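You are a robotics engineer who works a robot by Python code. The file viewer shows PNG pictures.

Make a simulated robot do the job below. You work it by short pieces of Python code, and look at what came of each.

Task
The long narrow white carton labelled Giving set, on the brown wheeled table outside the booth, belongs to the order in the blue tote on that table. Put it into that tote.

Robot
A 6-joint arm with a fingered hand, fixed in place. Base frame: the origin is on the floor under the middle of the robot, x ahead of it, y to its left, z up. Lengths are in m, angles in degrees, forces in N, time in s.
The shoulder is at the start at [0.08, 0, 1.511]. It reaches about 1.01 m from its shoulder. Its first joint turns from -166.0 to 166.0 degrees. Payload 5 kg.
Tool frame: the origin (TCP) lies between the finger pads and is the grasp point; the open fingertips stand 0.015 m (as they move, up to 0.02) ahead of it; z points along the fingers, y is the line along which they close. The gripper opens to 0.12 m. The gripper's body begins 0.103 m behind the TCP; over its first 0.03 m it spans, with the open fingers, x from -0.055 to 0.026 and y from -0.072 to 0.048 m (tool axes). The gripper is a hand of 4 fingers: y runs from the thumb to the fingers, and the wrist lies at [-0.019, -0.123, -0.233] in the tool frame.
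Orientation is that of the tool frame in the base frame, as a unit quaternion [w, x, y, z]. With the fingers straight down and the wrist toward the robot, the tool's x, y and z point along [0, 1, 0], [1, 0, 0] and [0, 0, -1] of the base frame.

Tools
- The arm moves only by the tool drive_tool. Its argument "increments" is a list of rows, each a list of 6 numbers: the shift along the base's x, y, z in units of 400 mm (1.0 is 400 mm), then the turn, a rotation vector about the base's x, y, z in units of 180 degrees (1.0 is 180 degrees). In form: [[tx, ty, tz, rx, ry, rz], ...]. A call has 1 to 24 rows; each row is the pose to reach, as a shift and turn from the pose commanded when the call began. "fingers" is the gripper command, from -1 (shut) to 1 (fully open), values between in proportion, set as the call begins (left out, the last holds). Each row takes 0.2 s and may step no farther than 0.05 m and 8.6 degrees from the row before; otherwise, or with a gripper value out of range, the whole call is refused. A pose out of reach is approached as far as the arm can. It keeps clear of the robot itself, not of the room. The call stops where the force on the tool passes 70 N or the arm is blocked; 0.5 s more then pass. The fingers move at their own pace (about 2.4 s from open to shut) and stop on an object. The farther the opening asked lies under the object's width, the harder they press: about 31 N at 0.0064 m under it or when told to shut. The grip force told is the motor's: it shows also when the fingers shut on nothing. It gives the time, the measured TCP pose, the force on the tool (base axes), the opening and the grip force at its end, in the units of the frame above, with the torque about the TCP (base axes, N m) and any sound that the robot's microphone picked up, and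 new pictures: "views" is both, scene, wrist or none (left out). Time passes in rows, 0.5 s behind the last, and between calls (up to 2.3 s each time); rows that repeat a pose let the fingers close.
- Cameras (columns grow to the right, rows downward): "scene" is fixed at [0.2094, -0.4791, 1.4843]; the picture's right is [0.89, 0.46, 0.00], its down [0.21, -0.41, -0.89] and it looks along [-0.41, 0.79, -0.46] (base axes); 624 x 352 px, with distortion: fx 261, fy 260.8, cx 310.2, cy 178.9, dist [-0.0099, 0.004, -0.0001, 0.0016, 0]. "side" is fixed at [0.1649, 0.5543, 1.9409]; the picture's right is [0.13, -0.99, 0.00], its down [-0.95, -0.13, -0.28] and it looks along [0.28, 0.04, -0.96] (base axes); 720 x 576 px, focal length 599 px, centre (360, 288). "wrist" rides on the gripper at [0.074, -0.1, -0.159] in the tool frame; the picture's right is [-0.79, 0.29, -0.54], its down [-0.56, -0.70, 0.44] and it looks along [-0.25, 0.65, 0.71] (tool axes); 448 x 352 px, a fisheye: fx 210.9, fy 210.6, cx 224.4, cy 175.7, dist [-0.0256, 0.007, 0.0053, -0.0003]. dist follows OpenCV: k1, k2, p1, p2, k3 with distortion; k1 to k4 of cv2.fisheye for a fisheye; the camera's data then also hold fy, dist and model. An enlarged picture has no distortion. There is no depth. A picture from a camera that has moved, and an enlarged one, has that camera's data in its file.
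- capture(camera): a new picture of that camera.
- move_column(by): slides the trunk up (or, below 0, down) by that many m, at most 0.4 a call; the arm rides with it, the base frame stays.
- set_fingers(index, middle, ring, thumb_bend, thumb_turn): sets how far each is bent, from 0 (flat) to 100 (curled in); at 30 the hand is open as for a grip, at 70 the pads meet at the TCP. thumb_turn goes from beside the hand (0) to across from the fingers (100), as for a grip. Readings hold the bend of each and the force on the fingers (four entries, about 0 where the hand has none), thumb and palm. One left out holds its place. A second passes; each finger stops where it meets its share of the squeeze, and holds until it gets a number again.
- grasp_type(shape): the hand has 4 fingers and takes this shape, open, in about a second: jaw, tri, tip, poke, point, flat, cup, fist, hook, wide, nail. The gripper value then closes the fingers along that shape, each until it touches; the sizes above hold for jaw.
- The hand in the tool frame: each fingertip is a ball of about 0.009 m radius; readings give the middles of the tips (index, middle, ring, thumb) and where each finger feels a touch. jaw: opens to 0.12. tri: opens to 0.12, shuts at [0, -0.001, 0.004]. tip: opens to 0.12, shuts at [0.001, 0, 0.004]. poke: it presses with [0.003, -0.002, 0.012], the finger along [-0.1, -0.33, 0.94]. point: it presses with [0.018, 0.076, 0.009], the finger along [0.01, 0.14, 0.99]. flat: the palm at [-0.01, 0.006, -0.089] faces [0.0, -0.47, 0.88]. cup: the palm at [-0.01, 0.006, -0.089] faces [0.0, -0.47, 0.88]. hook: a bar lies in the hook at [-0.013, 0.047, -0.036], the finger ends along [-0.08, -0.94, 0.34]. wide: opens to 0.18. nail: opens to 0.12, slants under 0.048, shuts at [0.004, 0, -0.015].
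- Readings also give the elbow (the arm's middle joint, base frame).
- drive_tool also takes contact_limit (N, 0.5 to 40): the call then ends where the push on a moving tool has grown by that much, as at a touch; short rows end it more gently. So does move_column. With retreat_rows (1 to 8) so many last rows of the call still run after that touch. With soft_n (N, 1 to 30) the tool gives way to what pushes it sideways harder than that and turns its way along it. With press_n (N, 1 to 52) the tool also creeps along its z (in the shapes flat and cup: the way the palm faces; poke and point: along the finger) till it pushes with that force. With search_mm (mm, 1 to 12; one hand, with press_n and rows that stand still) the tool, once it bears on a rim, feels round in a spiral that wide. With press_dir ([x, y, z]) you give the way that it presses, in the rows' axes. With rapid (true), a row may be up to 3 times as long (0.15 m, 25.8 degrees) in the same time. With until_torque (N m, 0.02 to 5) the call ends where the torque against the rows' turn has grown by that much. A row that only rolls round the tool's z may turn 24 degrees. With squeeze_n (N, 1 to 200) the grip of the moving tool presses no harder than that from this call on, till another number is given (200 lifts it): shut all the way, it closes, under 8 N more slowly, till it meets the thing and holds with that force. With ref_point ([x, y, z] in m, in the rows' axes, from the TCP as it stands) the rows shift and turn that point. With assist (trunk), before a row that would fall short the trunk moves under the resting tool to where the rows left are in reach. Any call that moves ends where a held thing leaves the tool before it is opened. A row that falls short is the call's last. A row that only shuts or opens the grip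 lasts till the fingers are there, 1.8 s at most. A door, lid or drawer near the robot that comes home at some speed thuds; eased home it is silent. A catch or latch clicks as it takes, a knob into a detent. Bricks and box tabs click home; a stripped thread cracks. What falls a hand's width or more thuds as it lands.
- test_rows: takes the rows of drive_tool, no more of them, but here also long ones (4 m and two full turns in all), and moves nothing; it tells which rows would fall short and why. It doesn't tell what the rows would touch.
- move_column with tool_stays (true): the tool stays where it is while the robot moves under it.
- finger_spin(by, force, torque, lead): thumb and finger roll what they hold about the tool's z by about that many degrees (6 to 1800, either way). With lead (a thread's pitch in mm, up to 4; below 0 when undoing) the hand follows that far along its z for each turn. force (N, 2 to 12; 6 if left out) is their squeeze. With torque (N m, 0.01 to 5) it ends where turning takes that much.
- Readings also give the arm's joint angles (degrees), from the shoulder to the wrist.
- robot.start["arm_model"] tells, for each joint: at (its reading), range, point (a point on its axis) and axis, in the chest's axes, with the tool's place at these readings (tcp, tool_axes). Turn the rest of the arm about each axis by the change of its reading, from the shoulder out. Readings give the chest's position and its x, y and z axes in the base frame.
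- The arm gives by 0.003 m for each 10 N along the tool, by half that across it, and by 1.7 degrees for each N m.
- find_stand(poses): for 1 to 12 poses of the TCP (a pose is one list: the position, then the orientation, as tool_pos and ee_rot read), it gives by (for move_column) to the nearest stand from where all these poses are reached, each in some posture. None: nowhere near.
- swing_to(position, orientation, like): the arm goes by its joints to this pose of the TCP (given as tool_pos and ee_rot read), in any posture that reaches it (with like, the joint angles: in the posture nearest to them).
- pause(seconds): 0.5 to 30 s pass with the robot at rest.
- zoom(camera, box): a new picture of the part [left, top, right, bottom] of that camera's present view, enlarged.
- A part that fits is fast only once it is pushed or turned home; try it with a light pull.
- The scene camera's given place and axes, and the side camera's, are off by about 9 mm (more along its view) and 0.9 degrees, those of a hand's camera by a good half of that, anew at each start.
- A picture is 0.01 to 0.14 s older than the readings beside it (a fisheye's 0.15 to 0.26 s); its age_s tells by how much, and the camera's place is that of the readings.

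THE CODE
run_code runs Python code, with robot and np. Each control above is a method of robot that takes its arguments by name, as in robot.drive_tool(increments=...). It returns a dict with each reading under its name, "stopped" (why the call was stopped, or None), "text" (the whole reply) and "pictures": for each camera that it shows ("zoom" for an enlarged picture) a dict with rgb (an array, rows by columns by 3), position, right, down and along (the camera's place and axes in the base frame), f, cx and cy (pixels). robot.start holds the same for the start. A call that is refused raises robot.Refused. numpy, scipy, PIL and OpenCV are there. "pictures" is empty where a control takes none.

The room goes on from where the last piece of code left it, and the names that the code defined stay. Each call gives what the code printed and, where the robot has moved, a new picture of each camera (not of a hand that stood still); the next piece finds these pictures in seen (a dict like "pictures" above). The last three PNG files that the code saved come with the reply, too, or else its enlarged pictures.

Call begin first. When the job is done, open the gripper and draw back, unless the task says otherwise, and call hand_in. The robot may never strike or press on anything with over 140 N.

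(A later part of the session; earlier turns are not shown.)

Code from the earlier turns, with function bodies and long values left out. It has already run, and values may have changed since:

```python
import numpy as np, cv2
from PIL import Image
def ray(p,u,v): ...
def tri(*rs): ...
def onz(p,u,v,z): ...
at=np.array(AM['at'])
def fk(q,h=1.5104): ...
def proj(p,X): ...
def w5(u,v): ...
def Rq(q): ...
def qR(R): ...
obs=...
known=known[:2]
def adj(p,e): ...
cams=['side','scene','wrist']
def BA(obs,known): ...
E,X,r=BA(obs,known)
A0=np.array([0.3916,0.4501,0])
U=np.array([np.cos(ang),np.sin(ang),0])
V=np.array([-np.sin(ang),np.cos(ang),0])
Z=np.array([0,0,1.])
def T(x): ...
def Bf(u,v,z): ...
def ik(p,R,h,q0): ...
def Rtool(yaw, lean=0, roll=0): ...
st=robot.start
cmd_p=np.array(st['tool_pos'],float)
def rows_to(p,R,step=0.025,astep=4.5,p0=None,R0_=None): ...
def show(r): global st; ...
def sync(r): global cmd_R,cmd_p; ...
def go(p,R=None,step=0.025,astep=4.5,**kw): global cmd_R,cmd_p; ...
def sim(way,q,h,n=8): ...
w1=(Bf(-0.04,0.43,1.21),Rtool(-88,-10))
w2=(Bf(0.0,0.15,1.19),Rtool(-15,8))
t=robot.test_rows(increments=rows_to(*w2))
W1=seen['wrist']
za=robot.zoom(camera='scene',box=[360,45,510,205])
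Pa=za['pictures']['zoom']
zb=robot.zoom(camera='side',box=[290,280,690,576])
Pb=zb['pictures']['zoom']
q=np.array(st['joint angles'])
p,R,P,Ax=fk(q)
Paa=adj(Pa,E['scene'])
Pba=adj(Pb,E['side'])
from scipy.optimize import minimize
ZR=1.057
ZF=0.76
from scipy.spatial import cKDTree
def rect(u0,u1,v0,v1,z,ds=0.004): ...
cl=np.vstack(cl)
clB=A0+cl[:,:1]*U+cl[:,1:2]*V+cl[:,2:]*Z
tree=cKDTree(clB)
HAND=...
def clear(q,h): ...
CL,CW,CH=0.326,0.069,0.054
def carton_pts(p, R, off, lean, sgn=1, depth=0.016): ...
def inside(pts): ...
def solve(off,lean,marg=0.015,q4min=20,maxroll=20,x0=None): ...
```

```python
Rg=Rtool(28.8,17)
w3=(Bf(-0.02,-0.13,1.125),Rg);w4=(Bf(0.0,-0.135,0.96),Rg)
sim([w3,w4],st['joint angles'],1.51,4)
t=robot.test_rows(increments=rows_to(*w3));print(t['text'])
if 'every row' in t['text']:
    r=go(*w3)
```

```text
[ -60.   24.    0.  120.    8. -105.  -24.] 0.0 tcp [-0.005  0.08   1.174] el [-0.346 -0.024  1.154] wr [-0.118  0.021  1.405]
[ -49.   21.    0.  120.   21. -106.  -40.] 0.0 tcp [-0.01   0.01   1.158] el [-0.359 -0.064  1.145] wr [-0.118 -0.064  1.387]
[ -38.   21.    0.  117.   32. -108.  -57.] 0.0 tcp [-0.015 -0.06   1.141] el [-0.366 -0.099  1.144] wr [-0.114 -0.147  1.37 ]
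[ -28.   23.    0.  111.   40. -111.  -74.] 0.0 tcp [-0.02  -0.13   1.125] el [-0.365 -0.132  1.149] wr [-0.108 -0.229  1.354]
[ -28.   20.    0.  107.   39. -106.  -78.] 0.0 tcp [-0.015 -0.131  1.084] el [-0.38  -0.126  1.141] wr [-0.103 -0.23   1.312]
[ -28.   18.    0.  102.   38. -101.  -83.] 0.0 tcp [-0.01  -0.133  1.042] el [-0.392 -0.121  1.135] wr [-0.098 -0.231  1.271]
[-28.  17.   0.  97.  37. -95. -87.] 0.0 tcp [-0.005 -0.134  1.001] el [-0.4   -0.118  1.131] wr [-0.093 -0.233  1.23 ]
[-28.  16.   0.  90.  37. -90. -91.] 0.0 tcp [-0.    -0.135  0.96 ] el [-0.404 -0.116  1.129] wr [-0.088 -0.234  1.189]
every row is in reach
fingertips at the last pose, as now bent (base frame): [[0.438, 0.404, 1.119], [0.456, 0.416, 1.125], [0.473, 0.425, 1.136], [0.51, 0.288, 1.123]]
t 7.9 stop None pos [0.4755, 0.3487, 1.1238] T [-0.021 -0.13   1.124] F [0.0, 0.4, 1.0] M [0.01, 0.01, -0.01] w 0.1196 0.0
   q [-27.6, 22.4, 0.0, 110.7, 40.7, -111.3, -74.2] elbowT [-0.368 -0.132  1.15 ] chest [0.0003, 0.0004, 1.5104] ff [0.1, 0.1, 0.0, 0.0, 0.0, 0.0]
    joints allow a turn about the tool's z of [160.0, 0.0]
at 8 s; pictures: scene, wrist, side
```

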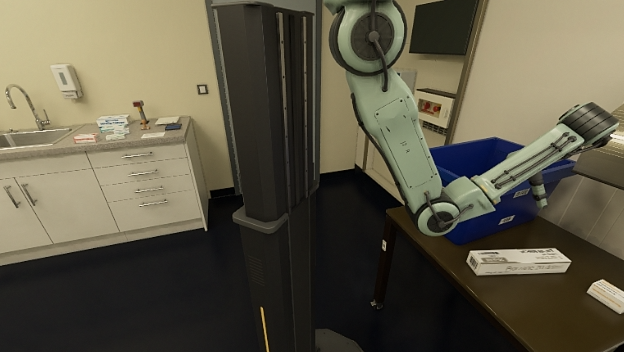

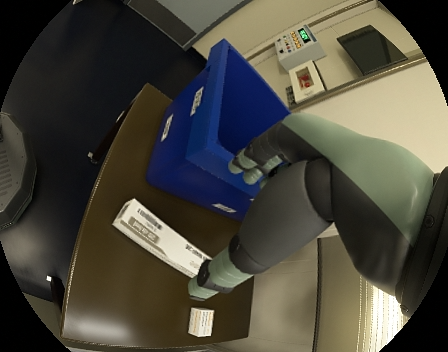

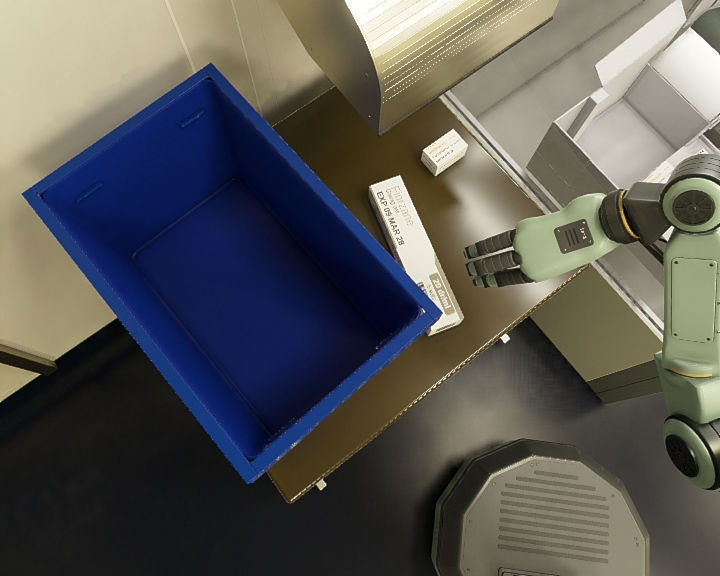

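```python
from PIL import ImageDraw
def mark(p,pts,name,sc=1,gam=0.8):
    im=Image.fromarray(((p['rgb']/255.)**gam*255).astype(np.uint8));im=im.resize((int(im.width*sc),int(im.height*sc)),Image.LANCZOS);d=ImageDraw.Draw(im)
    for x in pts:
        u,v=(proj(p,x)+0.5)*sc-0.5;d.ellipse([u-2,v-2,u+2,v+2],outline=(255,0,0))
    im.save(name)
def tips(r): return np.array(r['tool_pos'])+np.array(r['fingertips'])@Rq(r['ee_rot']).T
st3=dict(st);tp3=tips(st)
Pc=robot.zoom(camera='side',box=[410,210,560,330])['pictures']['zoom']
Pd=robot.zoom(camera='scene',box=[450,170,624,290])['pictures']['zoom']
Pe=robot.zoom(camera='wrist',box=[100,140,280,320])['pictures']['zoom']
pl=list(tp3)+list(X.values())
mark(adj(Pc,E['side']),pl,'a.png');mark(adj(Pd,E['scene']),pl,'b.png',2);mark(adj(Pe,E['wrist']),pl,'c.png',2)
for p,c,s in ((Pc,'side',1),(Pd,'scene',2),(Pe,'wrist',2)): print(c,p['rgb'].shape,[(proj(adj(p,E[c]),x)*s).round() for x in tp3])
```

```text
side (576, 720, 3) [array([350., 317.]), array([320., 251.]), array([300., 182.]), array([749., 141.])]
scene (350, 624, 3) [array([512.,  72.]), array([553.,  63.]), array([596.,  43.]), array([745., 210.])]
wrist (448, 448, 3) [array([685., 120.]), array([733., 157.]), array([792., 186.]), array([548., 581.])]
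at 8 s; pictures: a.png, b.png, c.png
```

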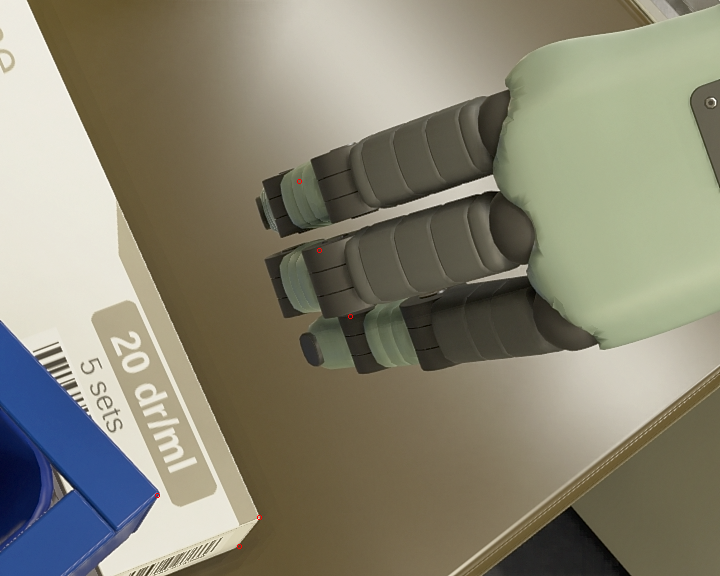

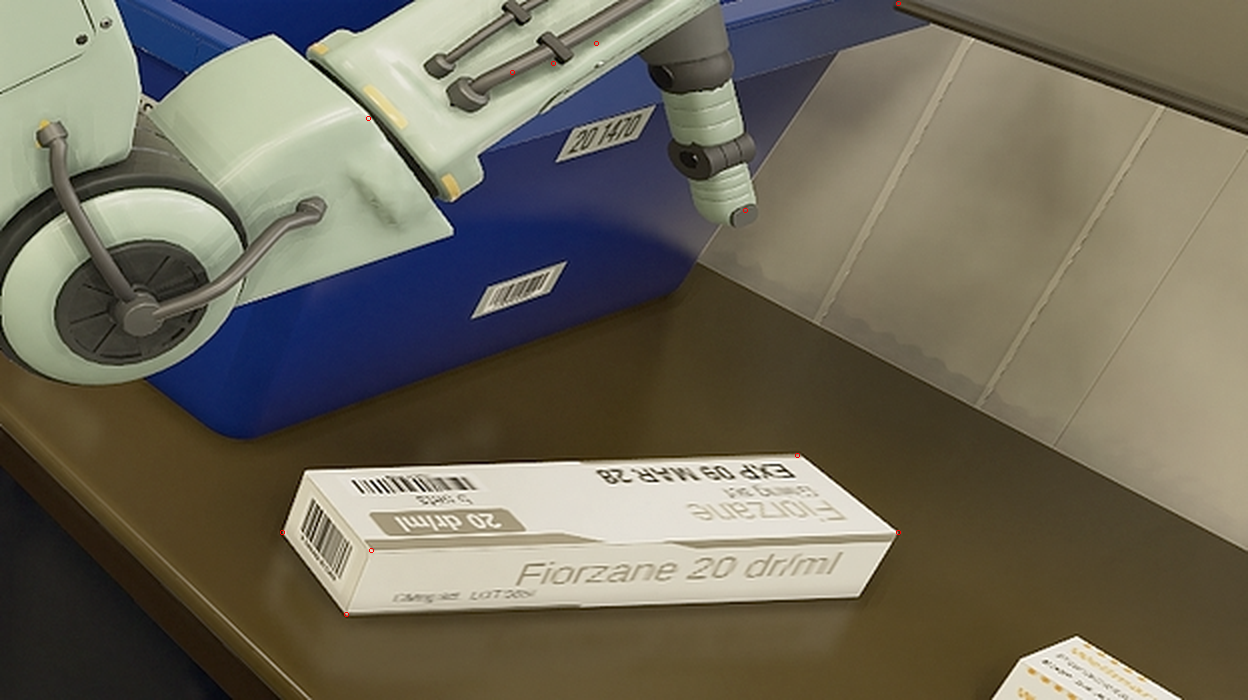

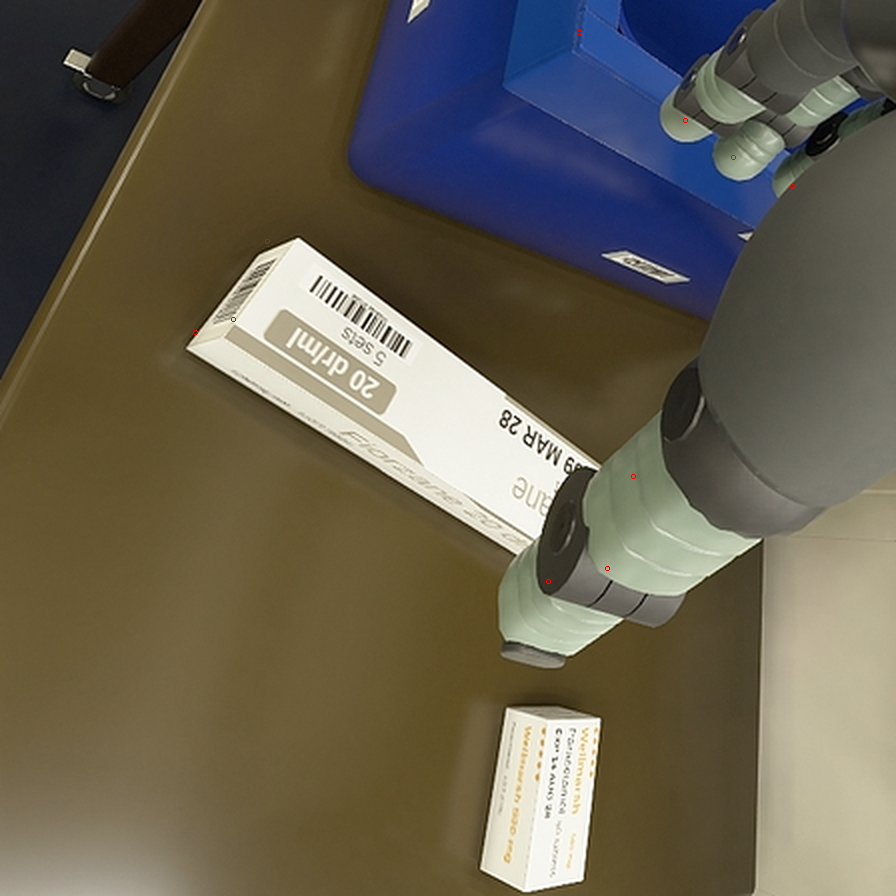

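```python
h2=lambda u,v:((u+.5)/2-.5,(v+.5)/2-.5)
obs+=[('cNR','wrist',Pe,*h2(226,329)),('cNRb','wrist',Pe,*h2(187,348)),('cNL','wrist',Pe,*h2(299,238)),('cNL','scene',Pd,*h2(305,469)),('tNR','wrist',Pe,*h2(581,44)),
      ('cNR','side',Pc,259,518),('cNR','scene',Pd,*h2(371,549))]
known+=[('side',Pc,326,343,tp3[0]),('scene',Pd,*h2(728,201),tp3[3]),('wrist',Pe,*h2(686,116),tp3[0]),('wrist',Pe,*h2(737,156),tp3[1])]
E,X,rr=BA(obs,known)
for c in cams: print(c,E[c][:3].round(4),np.degrees(E[c][3:]).round(2))
for n in X: print(n,X[n].round(4),T(X[n]))
print(rr.round(1))
r=go(Bf(0.0,-0.14,0.95),Rg)
Pf=robot.zoom(camera='wrist',box=[110,130,310,330])['pictures']['zoom']
Pg=robot.zoom(camera='scene',box=[450,170,624,290])['pictures']['zoom']
Ph=robot.zoom(camera='side',box=[400,210,550,330])['pictures']['zoom']
st4=dict(st);tp4=tips(st);pl=list(tp4)+list(X.values())
mark(adj(Ph,E['side']),pl,'a.png');mark(adj(Pg,E['scene']),pl,'b.png',2);mark(adj(Pf,E['wrist']),pl,'c.png',2)
```

```text
side [ 0.0017 -0.0017 -0.0124] [-0.43  0.69 -0.1 ]
scene [ 0.0023 -0.0006 -0.0273] [0.15 0.6  0.15]
wrist [-0.0007  0.0015 -0.0017] [ 0.04 -0.08  0.1 ]
cFL [0.7137 0.5925 0.8099] [ 0.32  -0.147  0.81 ]
cFR [0.7475 0.5316 0.8117] [ 0.296 -0.213  0.812]
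cNL [0.4262 0.431  0.811 ] [ 0.009 -0.039  0.811]
cNLb [0.4264 0.4325 0.7556] [ 0.01  -0.038  0.756]
cNR [0.4592 0.3723 0.8105] [-0.014 -0.102  0.81 ]
cNRb [0.46   0.3711 0.7563] [-0.014 -0.104  0.756]
hood [0.6466 0.5775 1.1282] [ 0.264 -0.107  1.128]
tFL [0.507  1.141  1.0545] [0.595 0.37  1.054]
tFR [0.7897 0.8869 1.0569] [ 0.591 -0.01   1.057]
tNL [0.1127 0.6937 1.0537] [-0.002  0.37   1.054]
tNR [0.3979 0.4443 1.058 ] [-0.    -0.009  1.058]
tab [0.0731 0.6611 0.7465] [-0.052  0.378  0.747]
[ 0.  -0.2 -0.2  0.   0.1 -0.3 -0.4  0.1 -0.2  0.8  0.7 -0.7  0.  -0.1  0.2  0.2  0.1 -0.4 -0.7 -0.  -0.1  0.6  1.3 -0.4 -0.5 -0.2 -0.9  0.6  1.4 -0.3 -0.1  0.5  0.5
  0.6  0.6 -0.9  0.2  0.  -0.4 -0.5  0.2 -0.4 -0.6 -0.3 -0.4 -0.1 -0.4  0.7  0.8 -0.3  0.1  0.7  0.1  2.  -0.1 -0.6 -0.  -0.6  0.5  0.3  0.1  0.4 -0.1  0.4  0.3  0.
  0.1 -0.5 -0.8 -0.3  0.5 -1.5 -1.2  0.5  0.   0.1 -0.8 -0.5  0.3 -0.3 -1.  -0.7  1.1 -0.2  0.4 -0.1 -2.3  0.3  1.   0.3 -0.2  0.5 -0.3  0.1 -0.2  0.3]
t 9.9 stop None pos [0.4971, 0.3556, 0.95] T [-0.001 -0.142  0.95 ] F [-0.1, 0.3, 0.0] M [-0.03, 0.0, 0.04] w 0.1196 0.0
   q [-27.4, 16.0, 0.0, 88.5, 37.3, -89.0, -92.5] elbowT [-0.406 -0.116  1.133] chest [0.0006, 0.0002, 1.5104] ff [0.0, 0.0, 0.0, 0.1, 0.0, 0.0]
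    joints allow a turn about the tool's z of [210.0, -70.0]
at 10 s; pictures: scene, wrist, side, a.png, b.png, c.png
```

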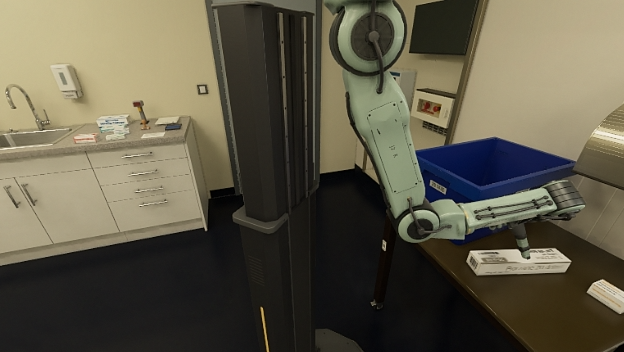

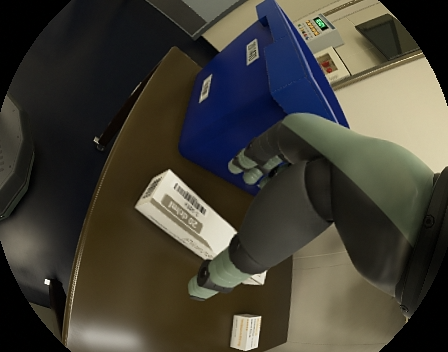

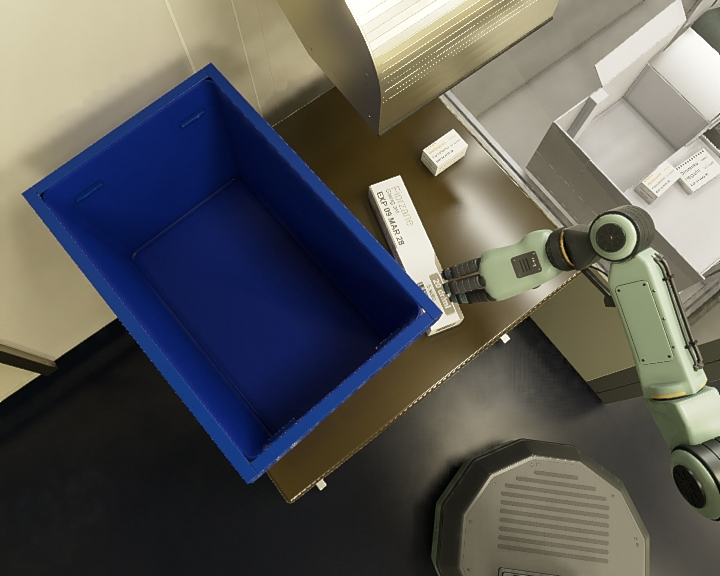

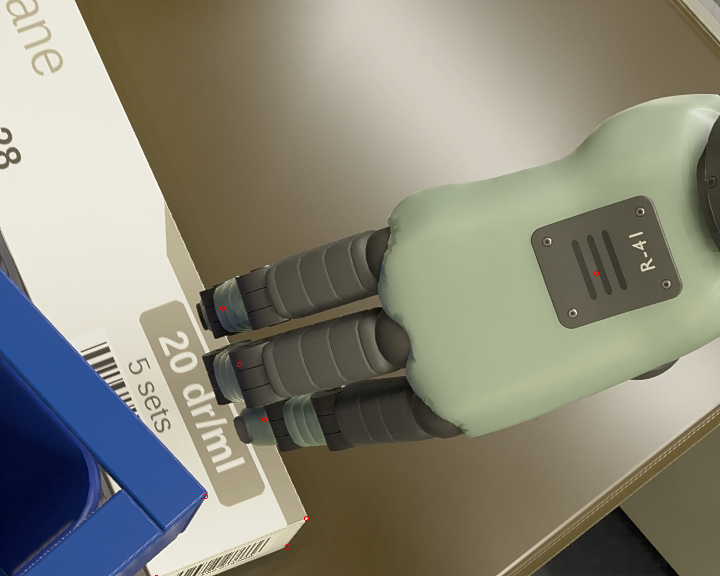

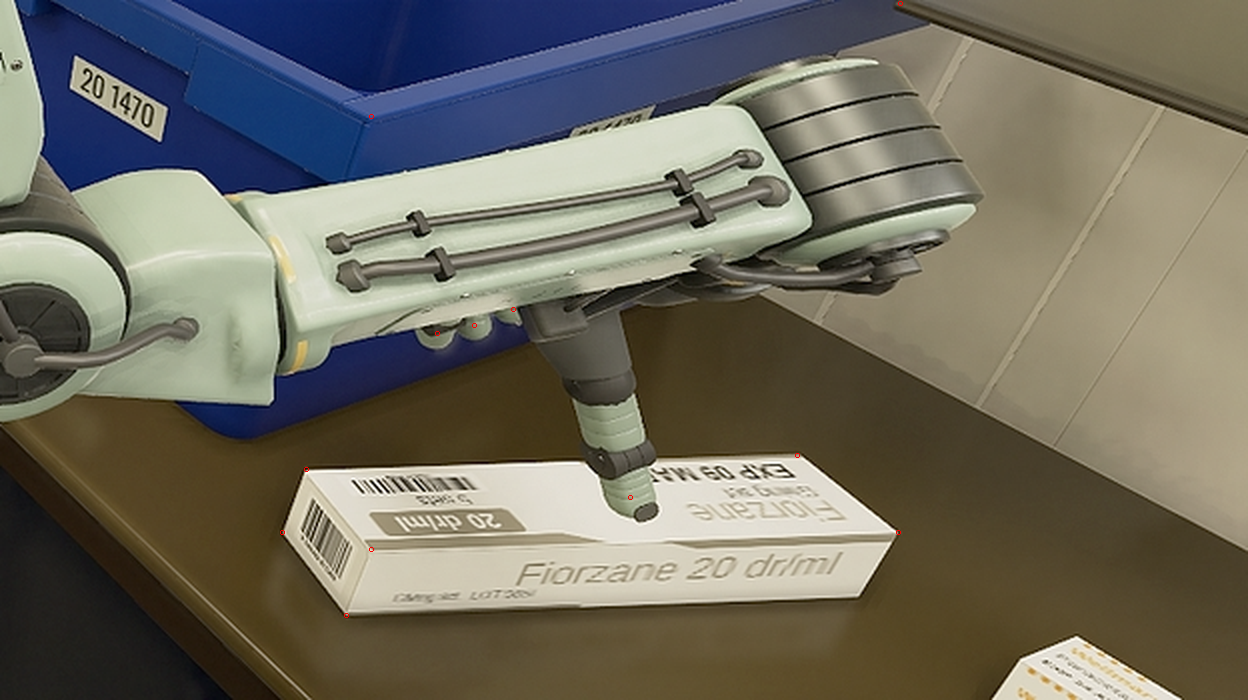

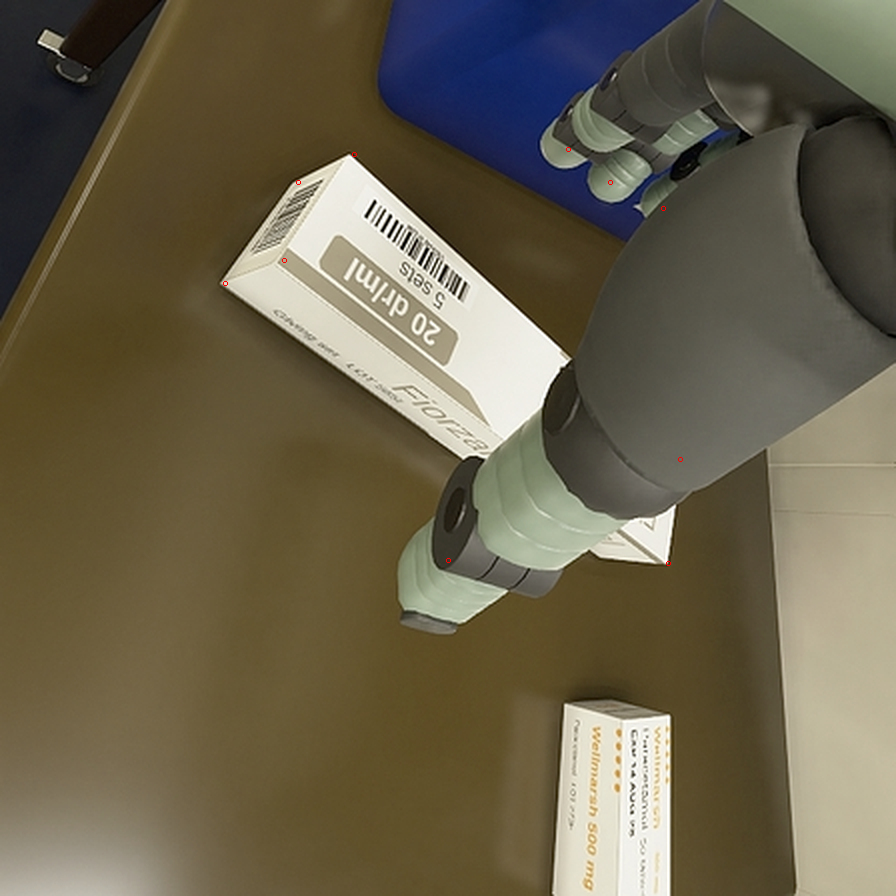

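```python
cc=np.mean([X[n] for n in('cFL','cFR','cNL','cNR')],0);ca=(X['cFL']+X['cFR']-X['cNL']-X['cNR'])/2;ca[2]=0;CL=np.linalg.norm(ca);ca/=CL;cb=np.cross(Z,ca)
yawc=np.degrees(np.arctan2(ca[1],ca[0]));print(cc,CL,yawc)
LEAN=15;OFF=0.035;DEP=0.015
Rg=Rtool(yawc,LEAN);g=cc-OFF*ca-DEP*Z;print(g,T(g))
r=robot.move_column(by=-0.085);sync(r);show(r)
print(robot.test_rows(increments=rows_to(g,Rg))['text'])
r=go(g+0.055*Z,Rg,step=0.015)
Pf=robot.zoom(camera='wrist',box=[110,100,330,320])['pictures']['zoom']
Ph=robot.zoom(camera='side',box=[340,160,560,340])['pictures']['zoom']
pl=list(tips(st))+list(X.values())
mark(adj(Ph,E['side']),pl,'a.png');mark(adj(Pf,E['wrist']),pl,'c.png',2)
```

```text
[0.58665715 0.48184607 0.81075168] 0.32954148322475857 29.11764226888413
[0.55608036 0.46481492 0.79575168] [ 0.12  -0.114  0.796]
t 11.5 stop None pos [0.4974, 0.3556, 0.8663] T [-0.001 -0.142  0.866] F [-0.3, 0.1, 0.4] M [-0.02, 0.0, -0.01] w 0.1196 0.1
   q [-27.4, 15.9, 0.0, 88.6, 37.3, -89.0, -92.5] elbowT [-0.405 -0.117  1.047] chest [-0.0009, -0.0011, 1.4271] ff [0.1, 0.0, 0.0, 0.0, 0.0, 0.0]
every row is in reach
fingertips at the last pose, as now bent (base frame): [[0.517, 0.521, 0.788], [0.535, 0.532, 0.793], [0.553, 0.542, 0.804], [0.59, 0.405, 0.792]]
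t 13.7 stop None pos [0.5565, 0.465, 0.8484] T [ 0.12  -0.114  0.848] F [0.9, 0.7, -0.1] M [0.02, 0.0, -0.01] w 0.1196 0.0
   q [-34.1, 34.4, 0.0, 56.3, 36.8, -75.4, -94.5] elbowT [-0.292 -0.13   1.112] chest [-0.0006, -0.0008, 1.4271] ff [0.0, 0.0, 0.1, 0.1, 0.1, 0.0]
    joints allow a turn about the tool's z of [190.0, -30.0]
at 14 s; pictures: scene, wrist, side, a.png, c.png
```

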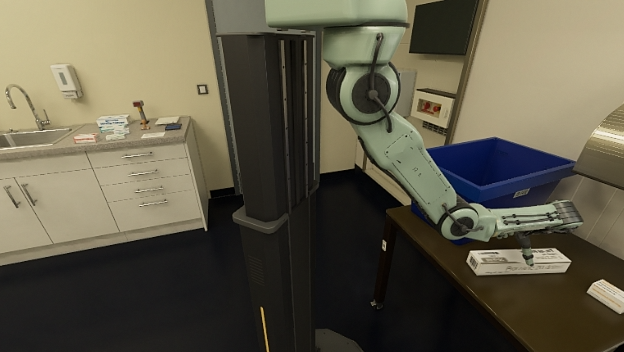

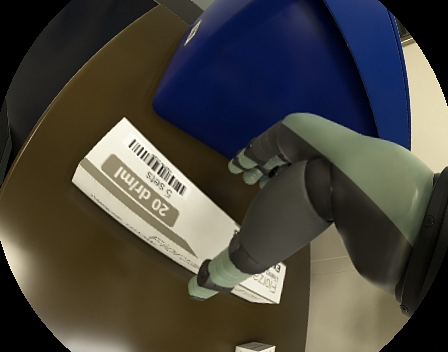

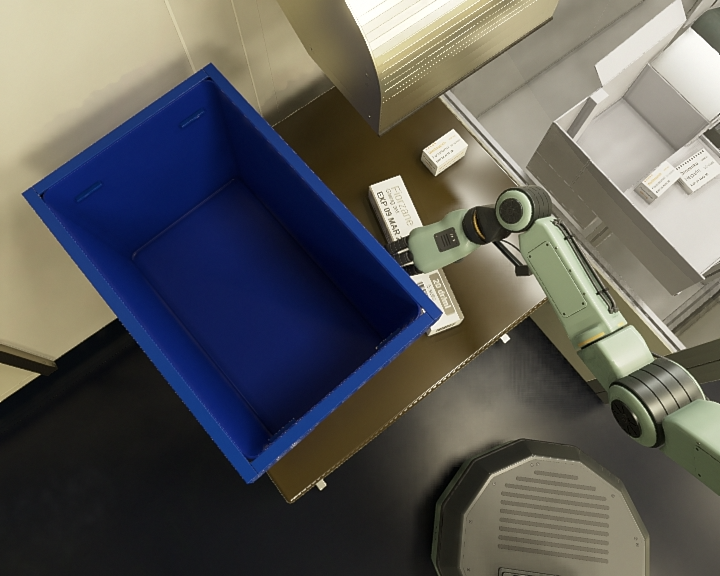

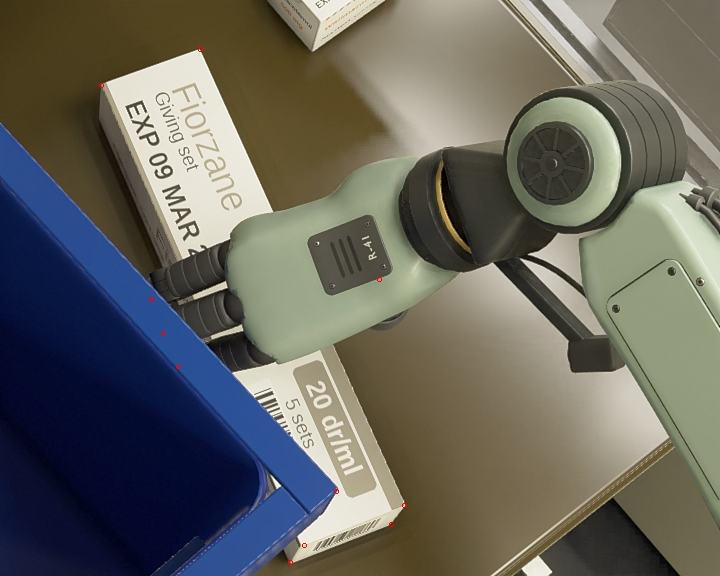

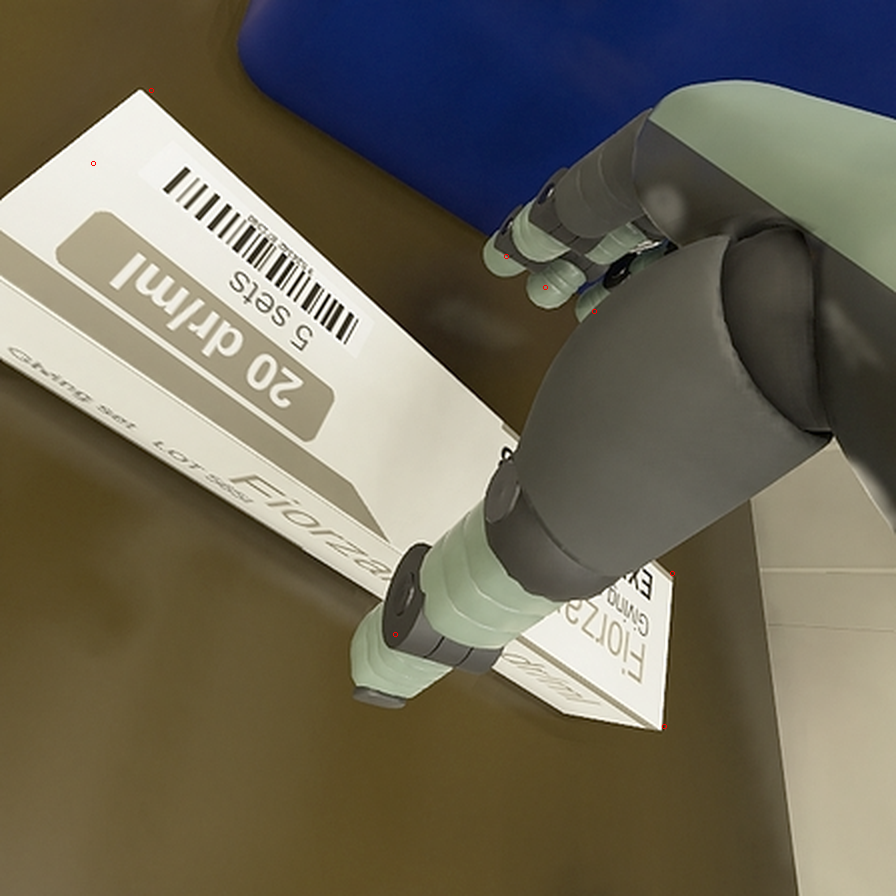

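```python
r=go(g-0.001*Z,Rg,step=0.01,contact_limit=6)
F0=np.array(robot.pause(seconds=1)['force']);print(F0)
if not r['stopped']:
    r=robot.drive_tool(increments=[[0]*6]*10,fingers=-1,squeeze_n=18);show(r);print(r['text'])
```

```text
!! t: 15.9
tool_pos: [0.557, 0.4658, 0.8163]
ee_rot: [0.13, -0.247, 0.96, 0.028]
force: [0.4, 0.2, 2.3]
moment: [-0.16, -0.11, 0.07]
gripper_width: 0.1201
gripper_force: 0.1
shape: jaw
bend: [30.0, 30.0, 30.0, 30.0, 97.0]
finger forces: [0.1, 0.0, 0.0, 0.0, 2.4, 0.0]
fingertips: [[0.0072, 0.0676, 0.0031], [-0.0145, 0.0688, 0.0052], [-0.0363, 0.0691, 0.0001], [-0.0009, -0.0708, 0.0019]]
touch: [-, -, -, [0.0025, -0.0699, 0.0094]]
joint angles: [-34.2, 35.4, 0.0, 49.2, 37.5, -70.3, -98.2]
elbow: [0.302, 0.1509, 1.1178]
joints allow a turn about the tool's z of: [180.0, -20.0]
trunk travel left (down, up): [-0.706, 0.134]
chest position: [-0.0011, -0.0014, 1.4271]
chest axes: [[1.0, -0.0001, 0.0004], [0.0001, 1.0, 0.0003], [-0.0004, -0.0003, 1.0]]
stopped in row 5: the force on the tool changed by as much as was asked; the commanded pose now lies on the row's line, as far along as the tool got
t 15.9 stop stopped in row 5: the force on the tool changed by as much as was asked; the commanded pose now lies on the row's line, as far along as the tool got pos [0.557, 0.4658, 0.8163] T [ 0.121 -0.114  0.816] F [0.4, 0.2, 2.3] M [-0.16, -0.11, 0.07] w 0.1201 0.1
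   q [-34.2, 35.4, 0.0, 49.2, 37.5, -70.3, -98.2] elbowT [-0.284 -0.131  1.118] chest [-0.0011, -0.0014, 1.4271] ff [0.1, 0.0, 0.0, 0.0, 2.4, 0.0]
    touch [None, None, None, [0.0025, -0.0699, 0.0094]]
    joints allow a turn about the tool's z of [180.0, -20.0]
    stopped in row 5 the force on the tool changed by as much as was asked; the commanded pose now lies on the row's line, as far along as the tool got
[0.7 0.6 3.6]
at 17 s; pictures: scene, wrist, side
```

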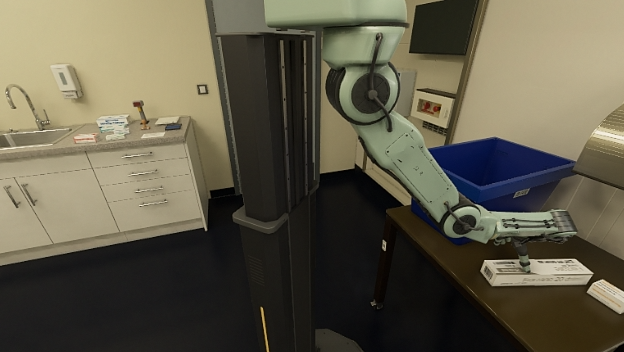

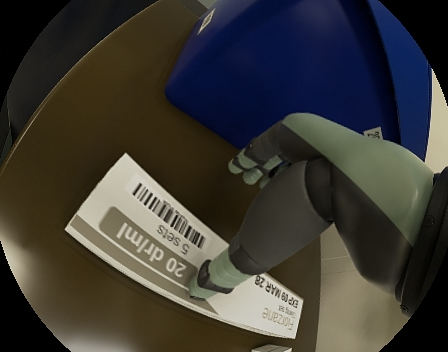

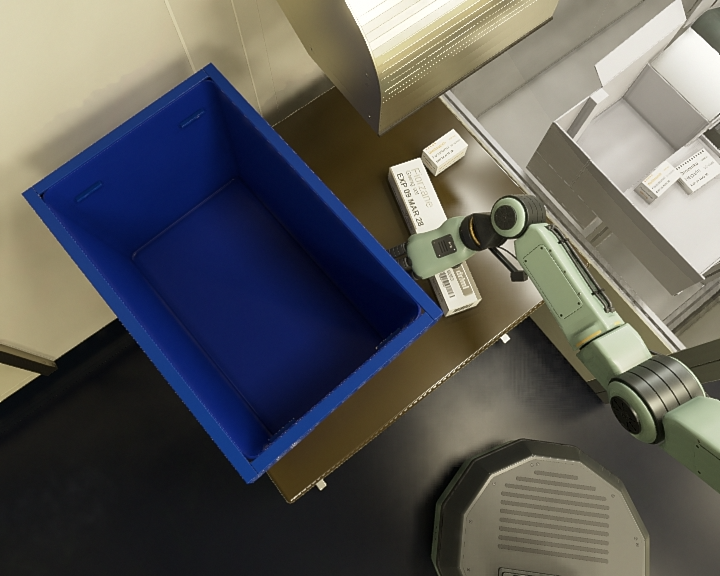

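```python
r=go(cmd_p+0.045*Z,Rg,step=0.012)
r=robot.pause(seconds=1.5);show(r)
Pf=robot.zoom(camera='wrist',box=[50,110,320,352])['pictures']['zoom']
Ph=robot.zoom(camera='side',box=[340,120,560,340])['pictures']['zoom']
Pg=robot.zoom(camera='scene',box=[460,210,624,320])['pictures']['zoom']
pl=list(tips(st))+list(X.values())
mark(adj(Ph,E['side']),pl,'a.png');mark(adj(Pg,E['scene']),pl,'b.png',2);mark(adj(Pf,E['wrist']),pl,'c.png',2)
```

```text
t 18.2 stop None pos [0.5569, 0.4648, 0.8618] T [ 0.12  -0.114  0.862] F [0.4, -0.1, -0.3] M [0.01, -0.02, 0.02] w 0.1153 0.1
   q [-33.7, 34.4, 0.0, 58.4, 37.7, -77.6, -94.1] elbowT [-0.289 -0.13   1.114] chest [-0.0006, -0.0011, 1.4271] ff [0.1, 0.0, 0.1, 0.0, 0.1, 0.0]
    joints allow a turn about the tool's z of [200.0, -40.0]
t 19.7 stop None pos [0.557, 0.465, 0.8615] T [ 0.121 -0.114  0.862] F [0.8, -0.3, 0.1] M [-0.02, 0.02, 0.01] w 0.1153 0.1
   q [-33.7, 34.4, 0.0, 58.3, 37.7, -77.5, -94.1] elbowT [-0.289 -0.13   1.114] chest [-0.0006, -0.0009, 1.4271] ff [0.0, 0.0, 0.0, 0.1, 0.0, 0.0]
    mean force [-0.15, 0.02, 0.12]
at 20 s; pictures: scene, wrist, side, a.png, b.png, c.png
```

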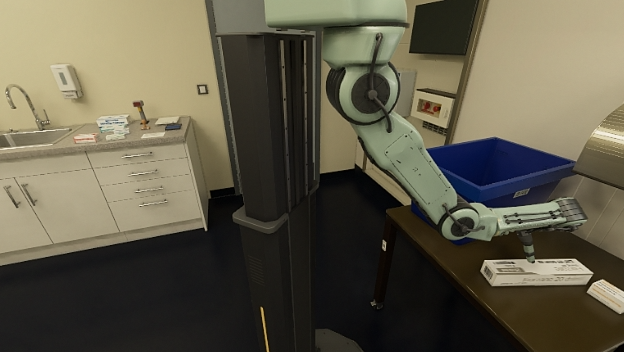

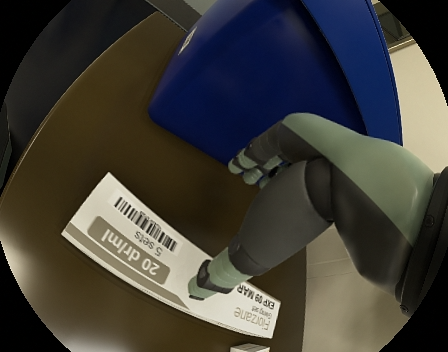

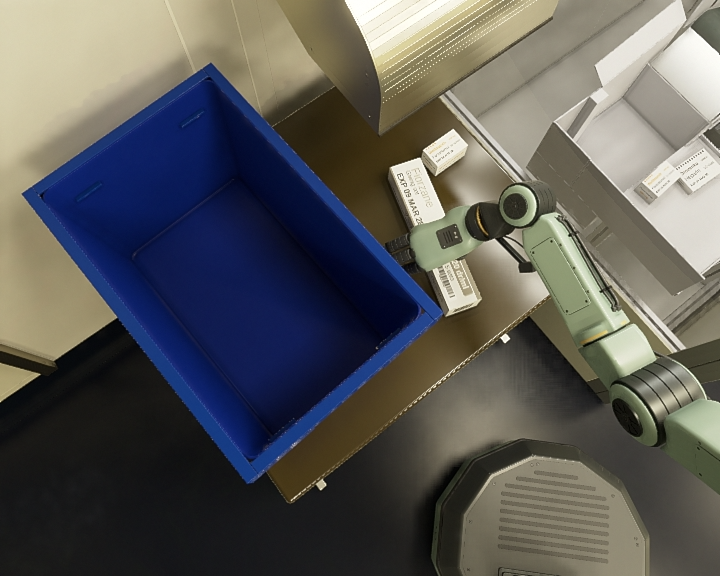

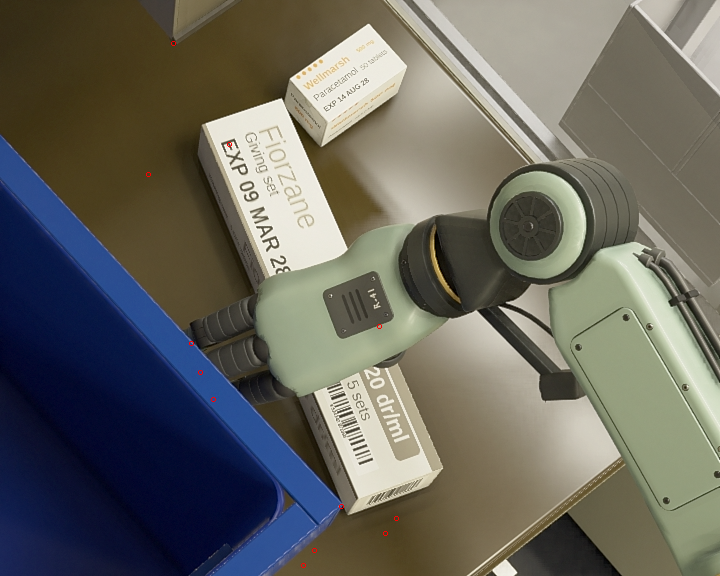

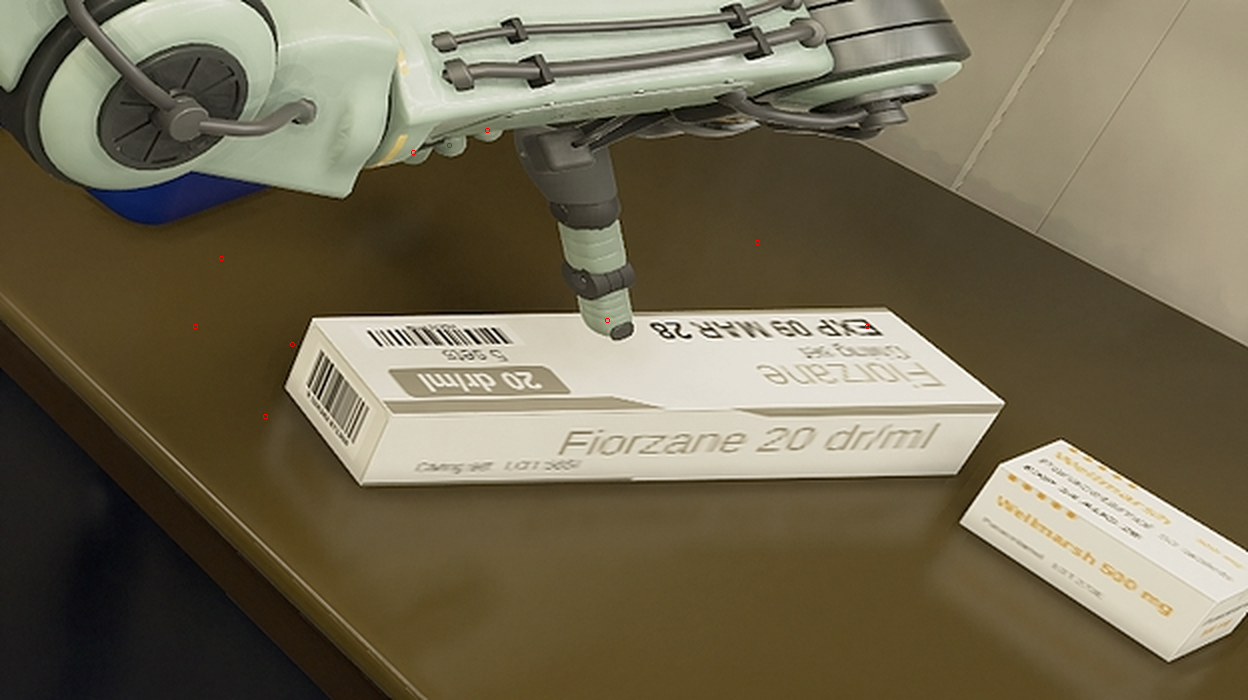

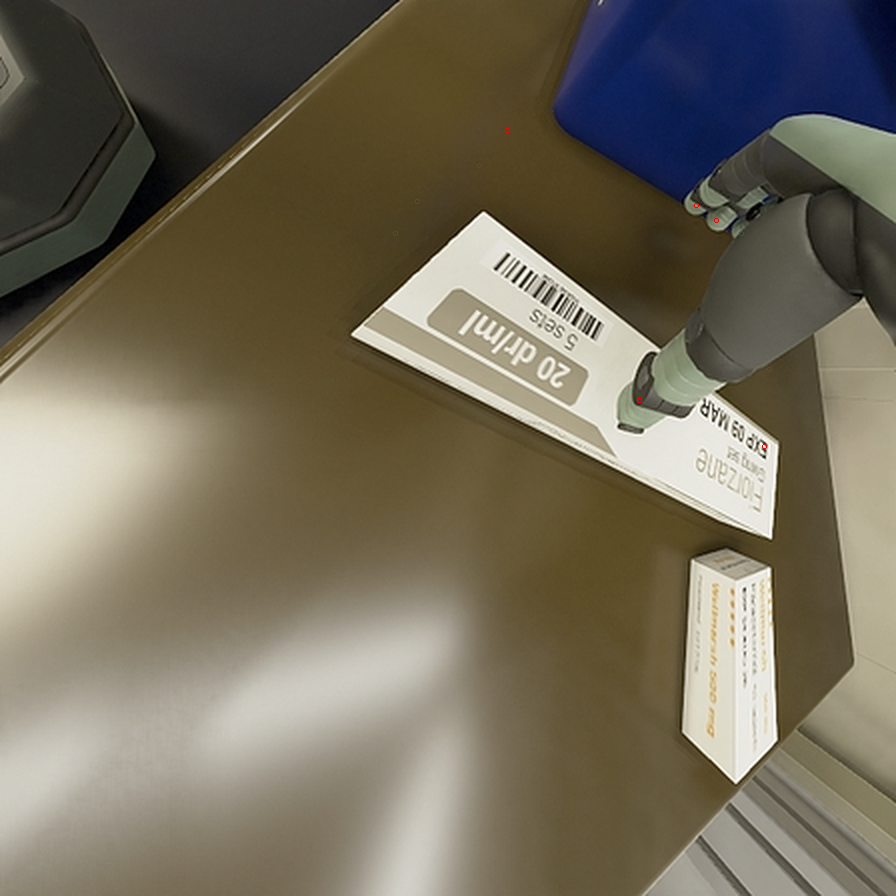

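```python
a_=adj(Ph,E['side']);b_=adj(Pg,E['scene']);c_=adj(Pf,E['wrist'])
N={}
N['cFL'],e1=tri(ray(a_,201,124),ray(b_,*h2(885,308)),ray(c_,*h2(779,440)))
N['cFR'],e2=tri(ray(a_,282,98),ray(b_,*h2(1005,402)),ray(c_,*h2(772,539)))
N['cNR'],e3=tri(ray(a_,442,467),ray(b_,*h2(390,414)),ray(c_,*h2(351,335)))
N['cNL'],e4=tri(ray(a_,357,497),ray(b_,*h2(312,318)),ray(c_,*h2(485,212)))
print(N,e1,e2,e3,e4)
cc2=np.mean(list(N.values()),0);ca=(N['cFL']+N['cFR']-N['cNL']-N['cNR'])/2;ca[2]=0;print(np.linalg.norm(ca));ca/=np.linalg.norm(ca);cb=np.cross(Z,ca)
yawc=np.degrees(np.arctan2(ca[1],ca[0]));print(cc2,cc2-cc,yawc,T(cc2))
cc=cc2
Rg=Rtool(yawc,LEAN);g=cc-OFF*ca-DEP*Z;g[2]=0.795
q,e=ik(g,Rg,1.427,st['joint angles']);_,_,P,_=fk(q,1.427);print(q.round(1),e,T(P[5]),T(P[3]))
print(robot.test_rows(increments=rows_to(g,Rg))['text'])
r=go(g+0.05*Z,Rg,step=0.012,fingers=1)
Pf=robot.zoom(camera='wrist',box=[60,100,300,340])['pictures']['zoom']
Ph=robot.zoom(camera='side',box=[340,120,560,340])['pictures']['zoom']
pl=list(tips(st))+list(N.values())
mark(adj(Ph,E['side']),pl,'a.png');mark(adj(Pf,E['wrist']),pl,'c.png',2)
```

```text
{'cFL': array([0.7631, 0.5559, 0.8108]), 'cFR': array([0.7946, 0.493 , 0.8122]), 'cNR': array([0.5038, 0.338 , 0.8093]), 'cNL': array([0.4716, 0.4018, 0.8079])} [0.0004, 0.0009, 0.0011] [0.0011, 0.0012, 0.002] [0.0033, 0.0029, 0.0051] [0.0014, 0.0013, 0.0021]
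0.32962709991746736
[0.633275 0.447175 0.81005 ] [ 0.04661785 -0.03467107 -0.00070168] 27.960526341040502 [ 0.158 -0.183  0.81 ]
[ -29.1   43.     0.    30.9   41.2  -64.9 -108.9] 2.945897432894149e-12 [ 0.043 -0.271  1.025] [-0.255 -0.166  1.156]
every row is in reach
fingertips at the last pose, as now bent (base frame): [[0.563, 0.486, 0.79], [0.582, 0.497, 0.794], [0.599, 0.507, 0.805], [0.634, 0.369, 0.792]]
t 21.1 stop None pos [0.6022, 0.4281, 0.8459] T [ 0.123 -0.173  0.846] F [-0.2, 0.3, -1.2] M [-0.05, -0.02, -0.01] w 0.1153 0.0
   q [-28.7, 38.6, 0.0, 47.9, 39.1, -75.1, -100.8] elbowT [-0.281 -0.162  1.133] chest [-0.0004, -0.0011, 1.4271] ff [0.1, 0.0, 0.1, 0.0, 0.1, 0.1]
    joints allow a turn about the tool's z of [190.0, -20.0]
at 21 s; pictures: scene, wrist, side, a.png, c.png
```

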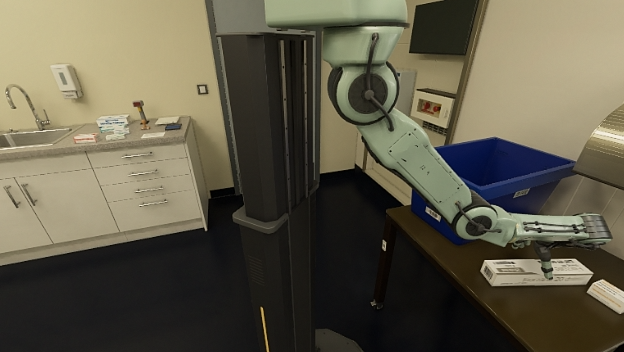

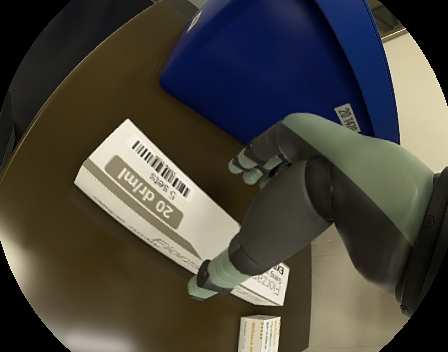

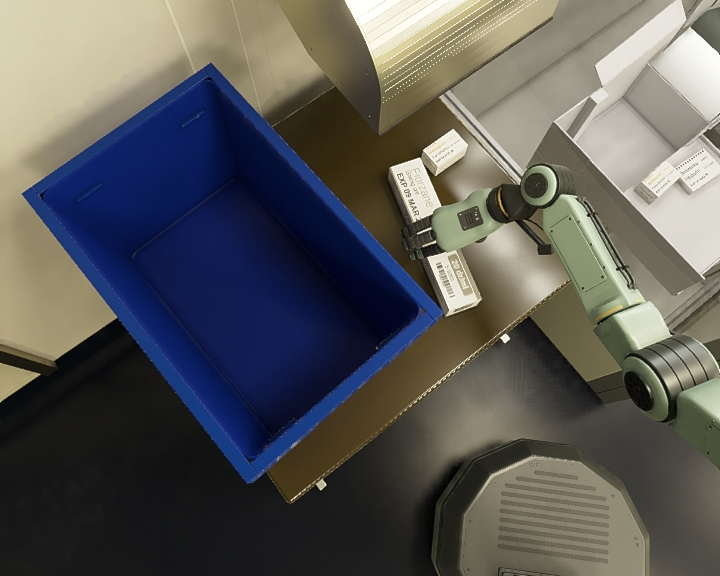

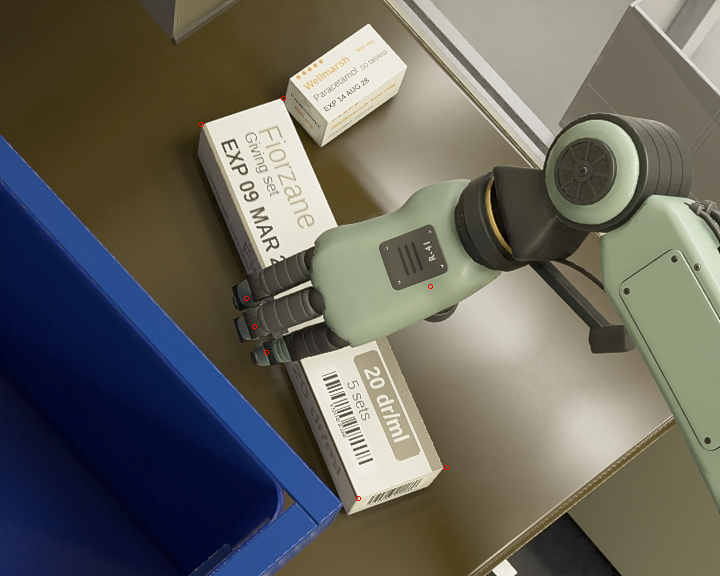

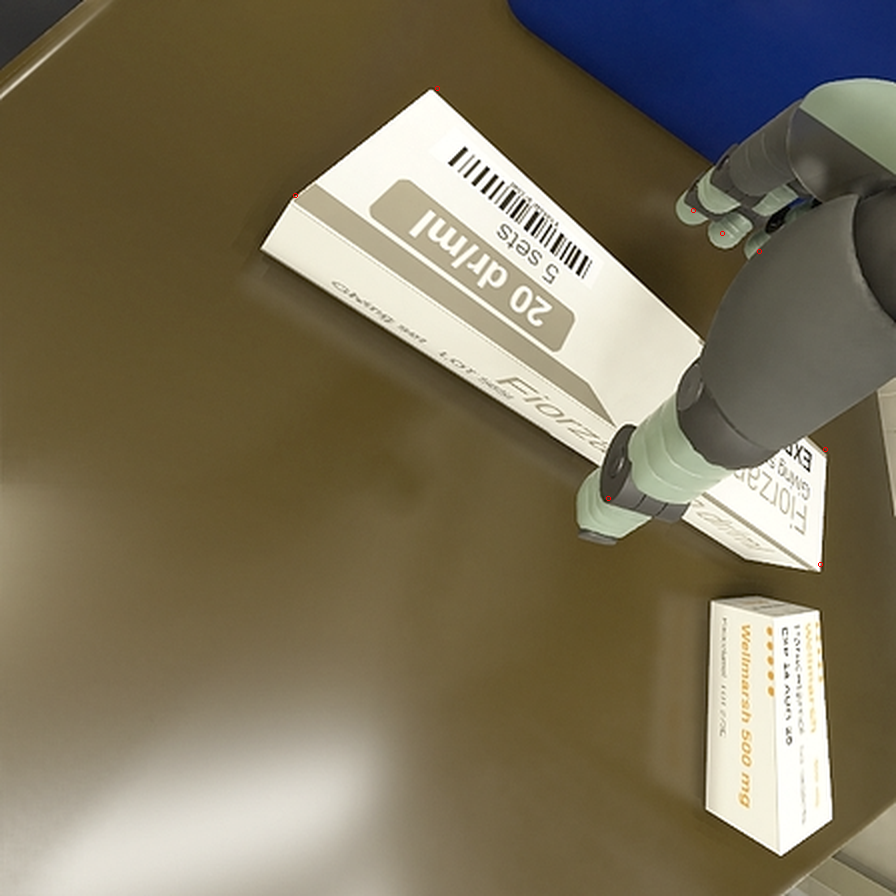

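```python
r=go(g,Rg,step=0.01,contact_limit=5)
print(tips(st))
```

```text
t 23.6 stop None pos [0.6009, 0.4312, 0.7958] T [ 0.124 -0.169  0.796] F [0.0, -0.2, 0.6] M [-0.02, 0.0, -0.01] w 0.1153 0.0
   q [-28.9, 42.8, 0.0, 31.3, 42.0, -65.5, -109.3] elbowT [-0.256 -0.169  1.153] chest [-0.0006, -0.001, 1.4271] ff [0.1, 0.0, 0.0, 0.1, 0.0, 0.0]
    joints allow a turn about the tool's z of [170.0, 0.0]
[[0.5635818  0.487967   0.79179131]
 [0.5820185  0.49912619 0.79529849]
 [0.59938788 0.50859879 0.8057825 ]
 [0.63393326 0.37053988 0.79283281]]
at 24 s; pictures: scene, wrist, side
```

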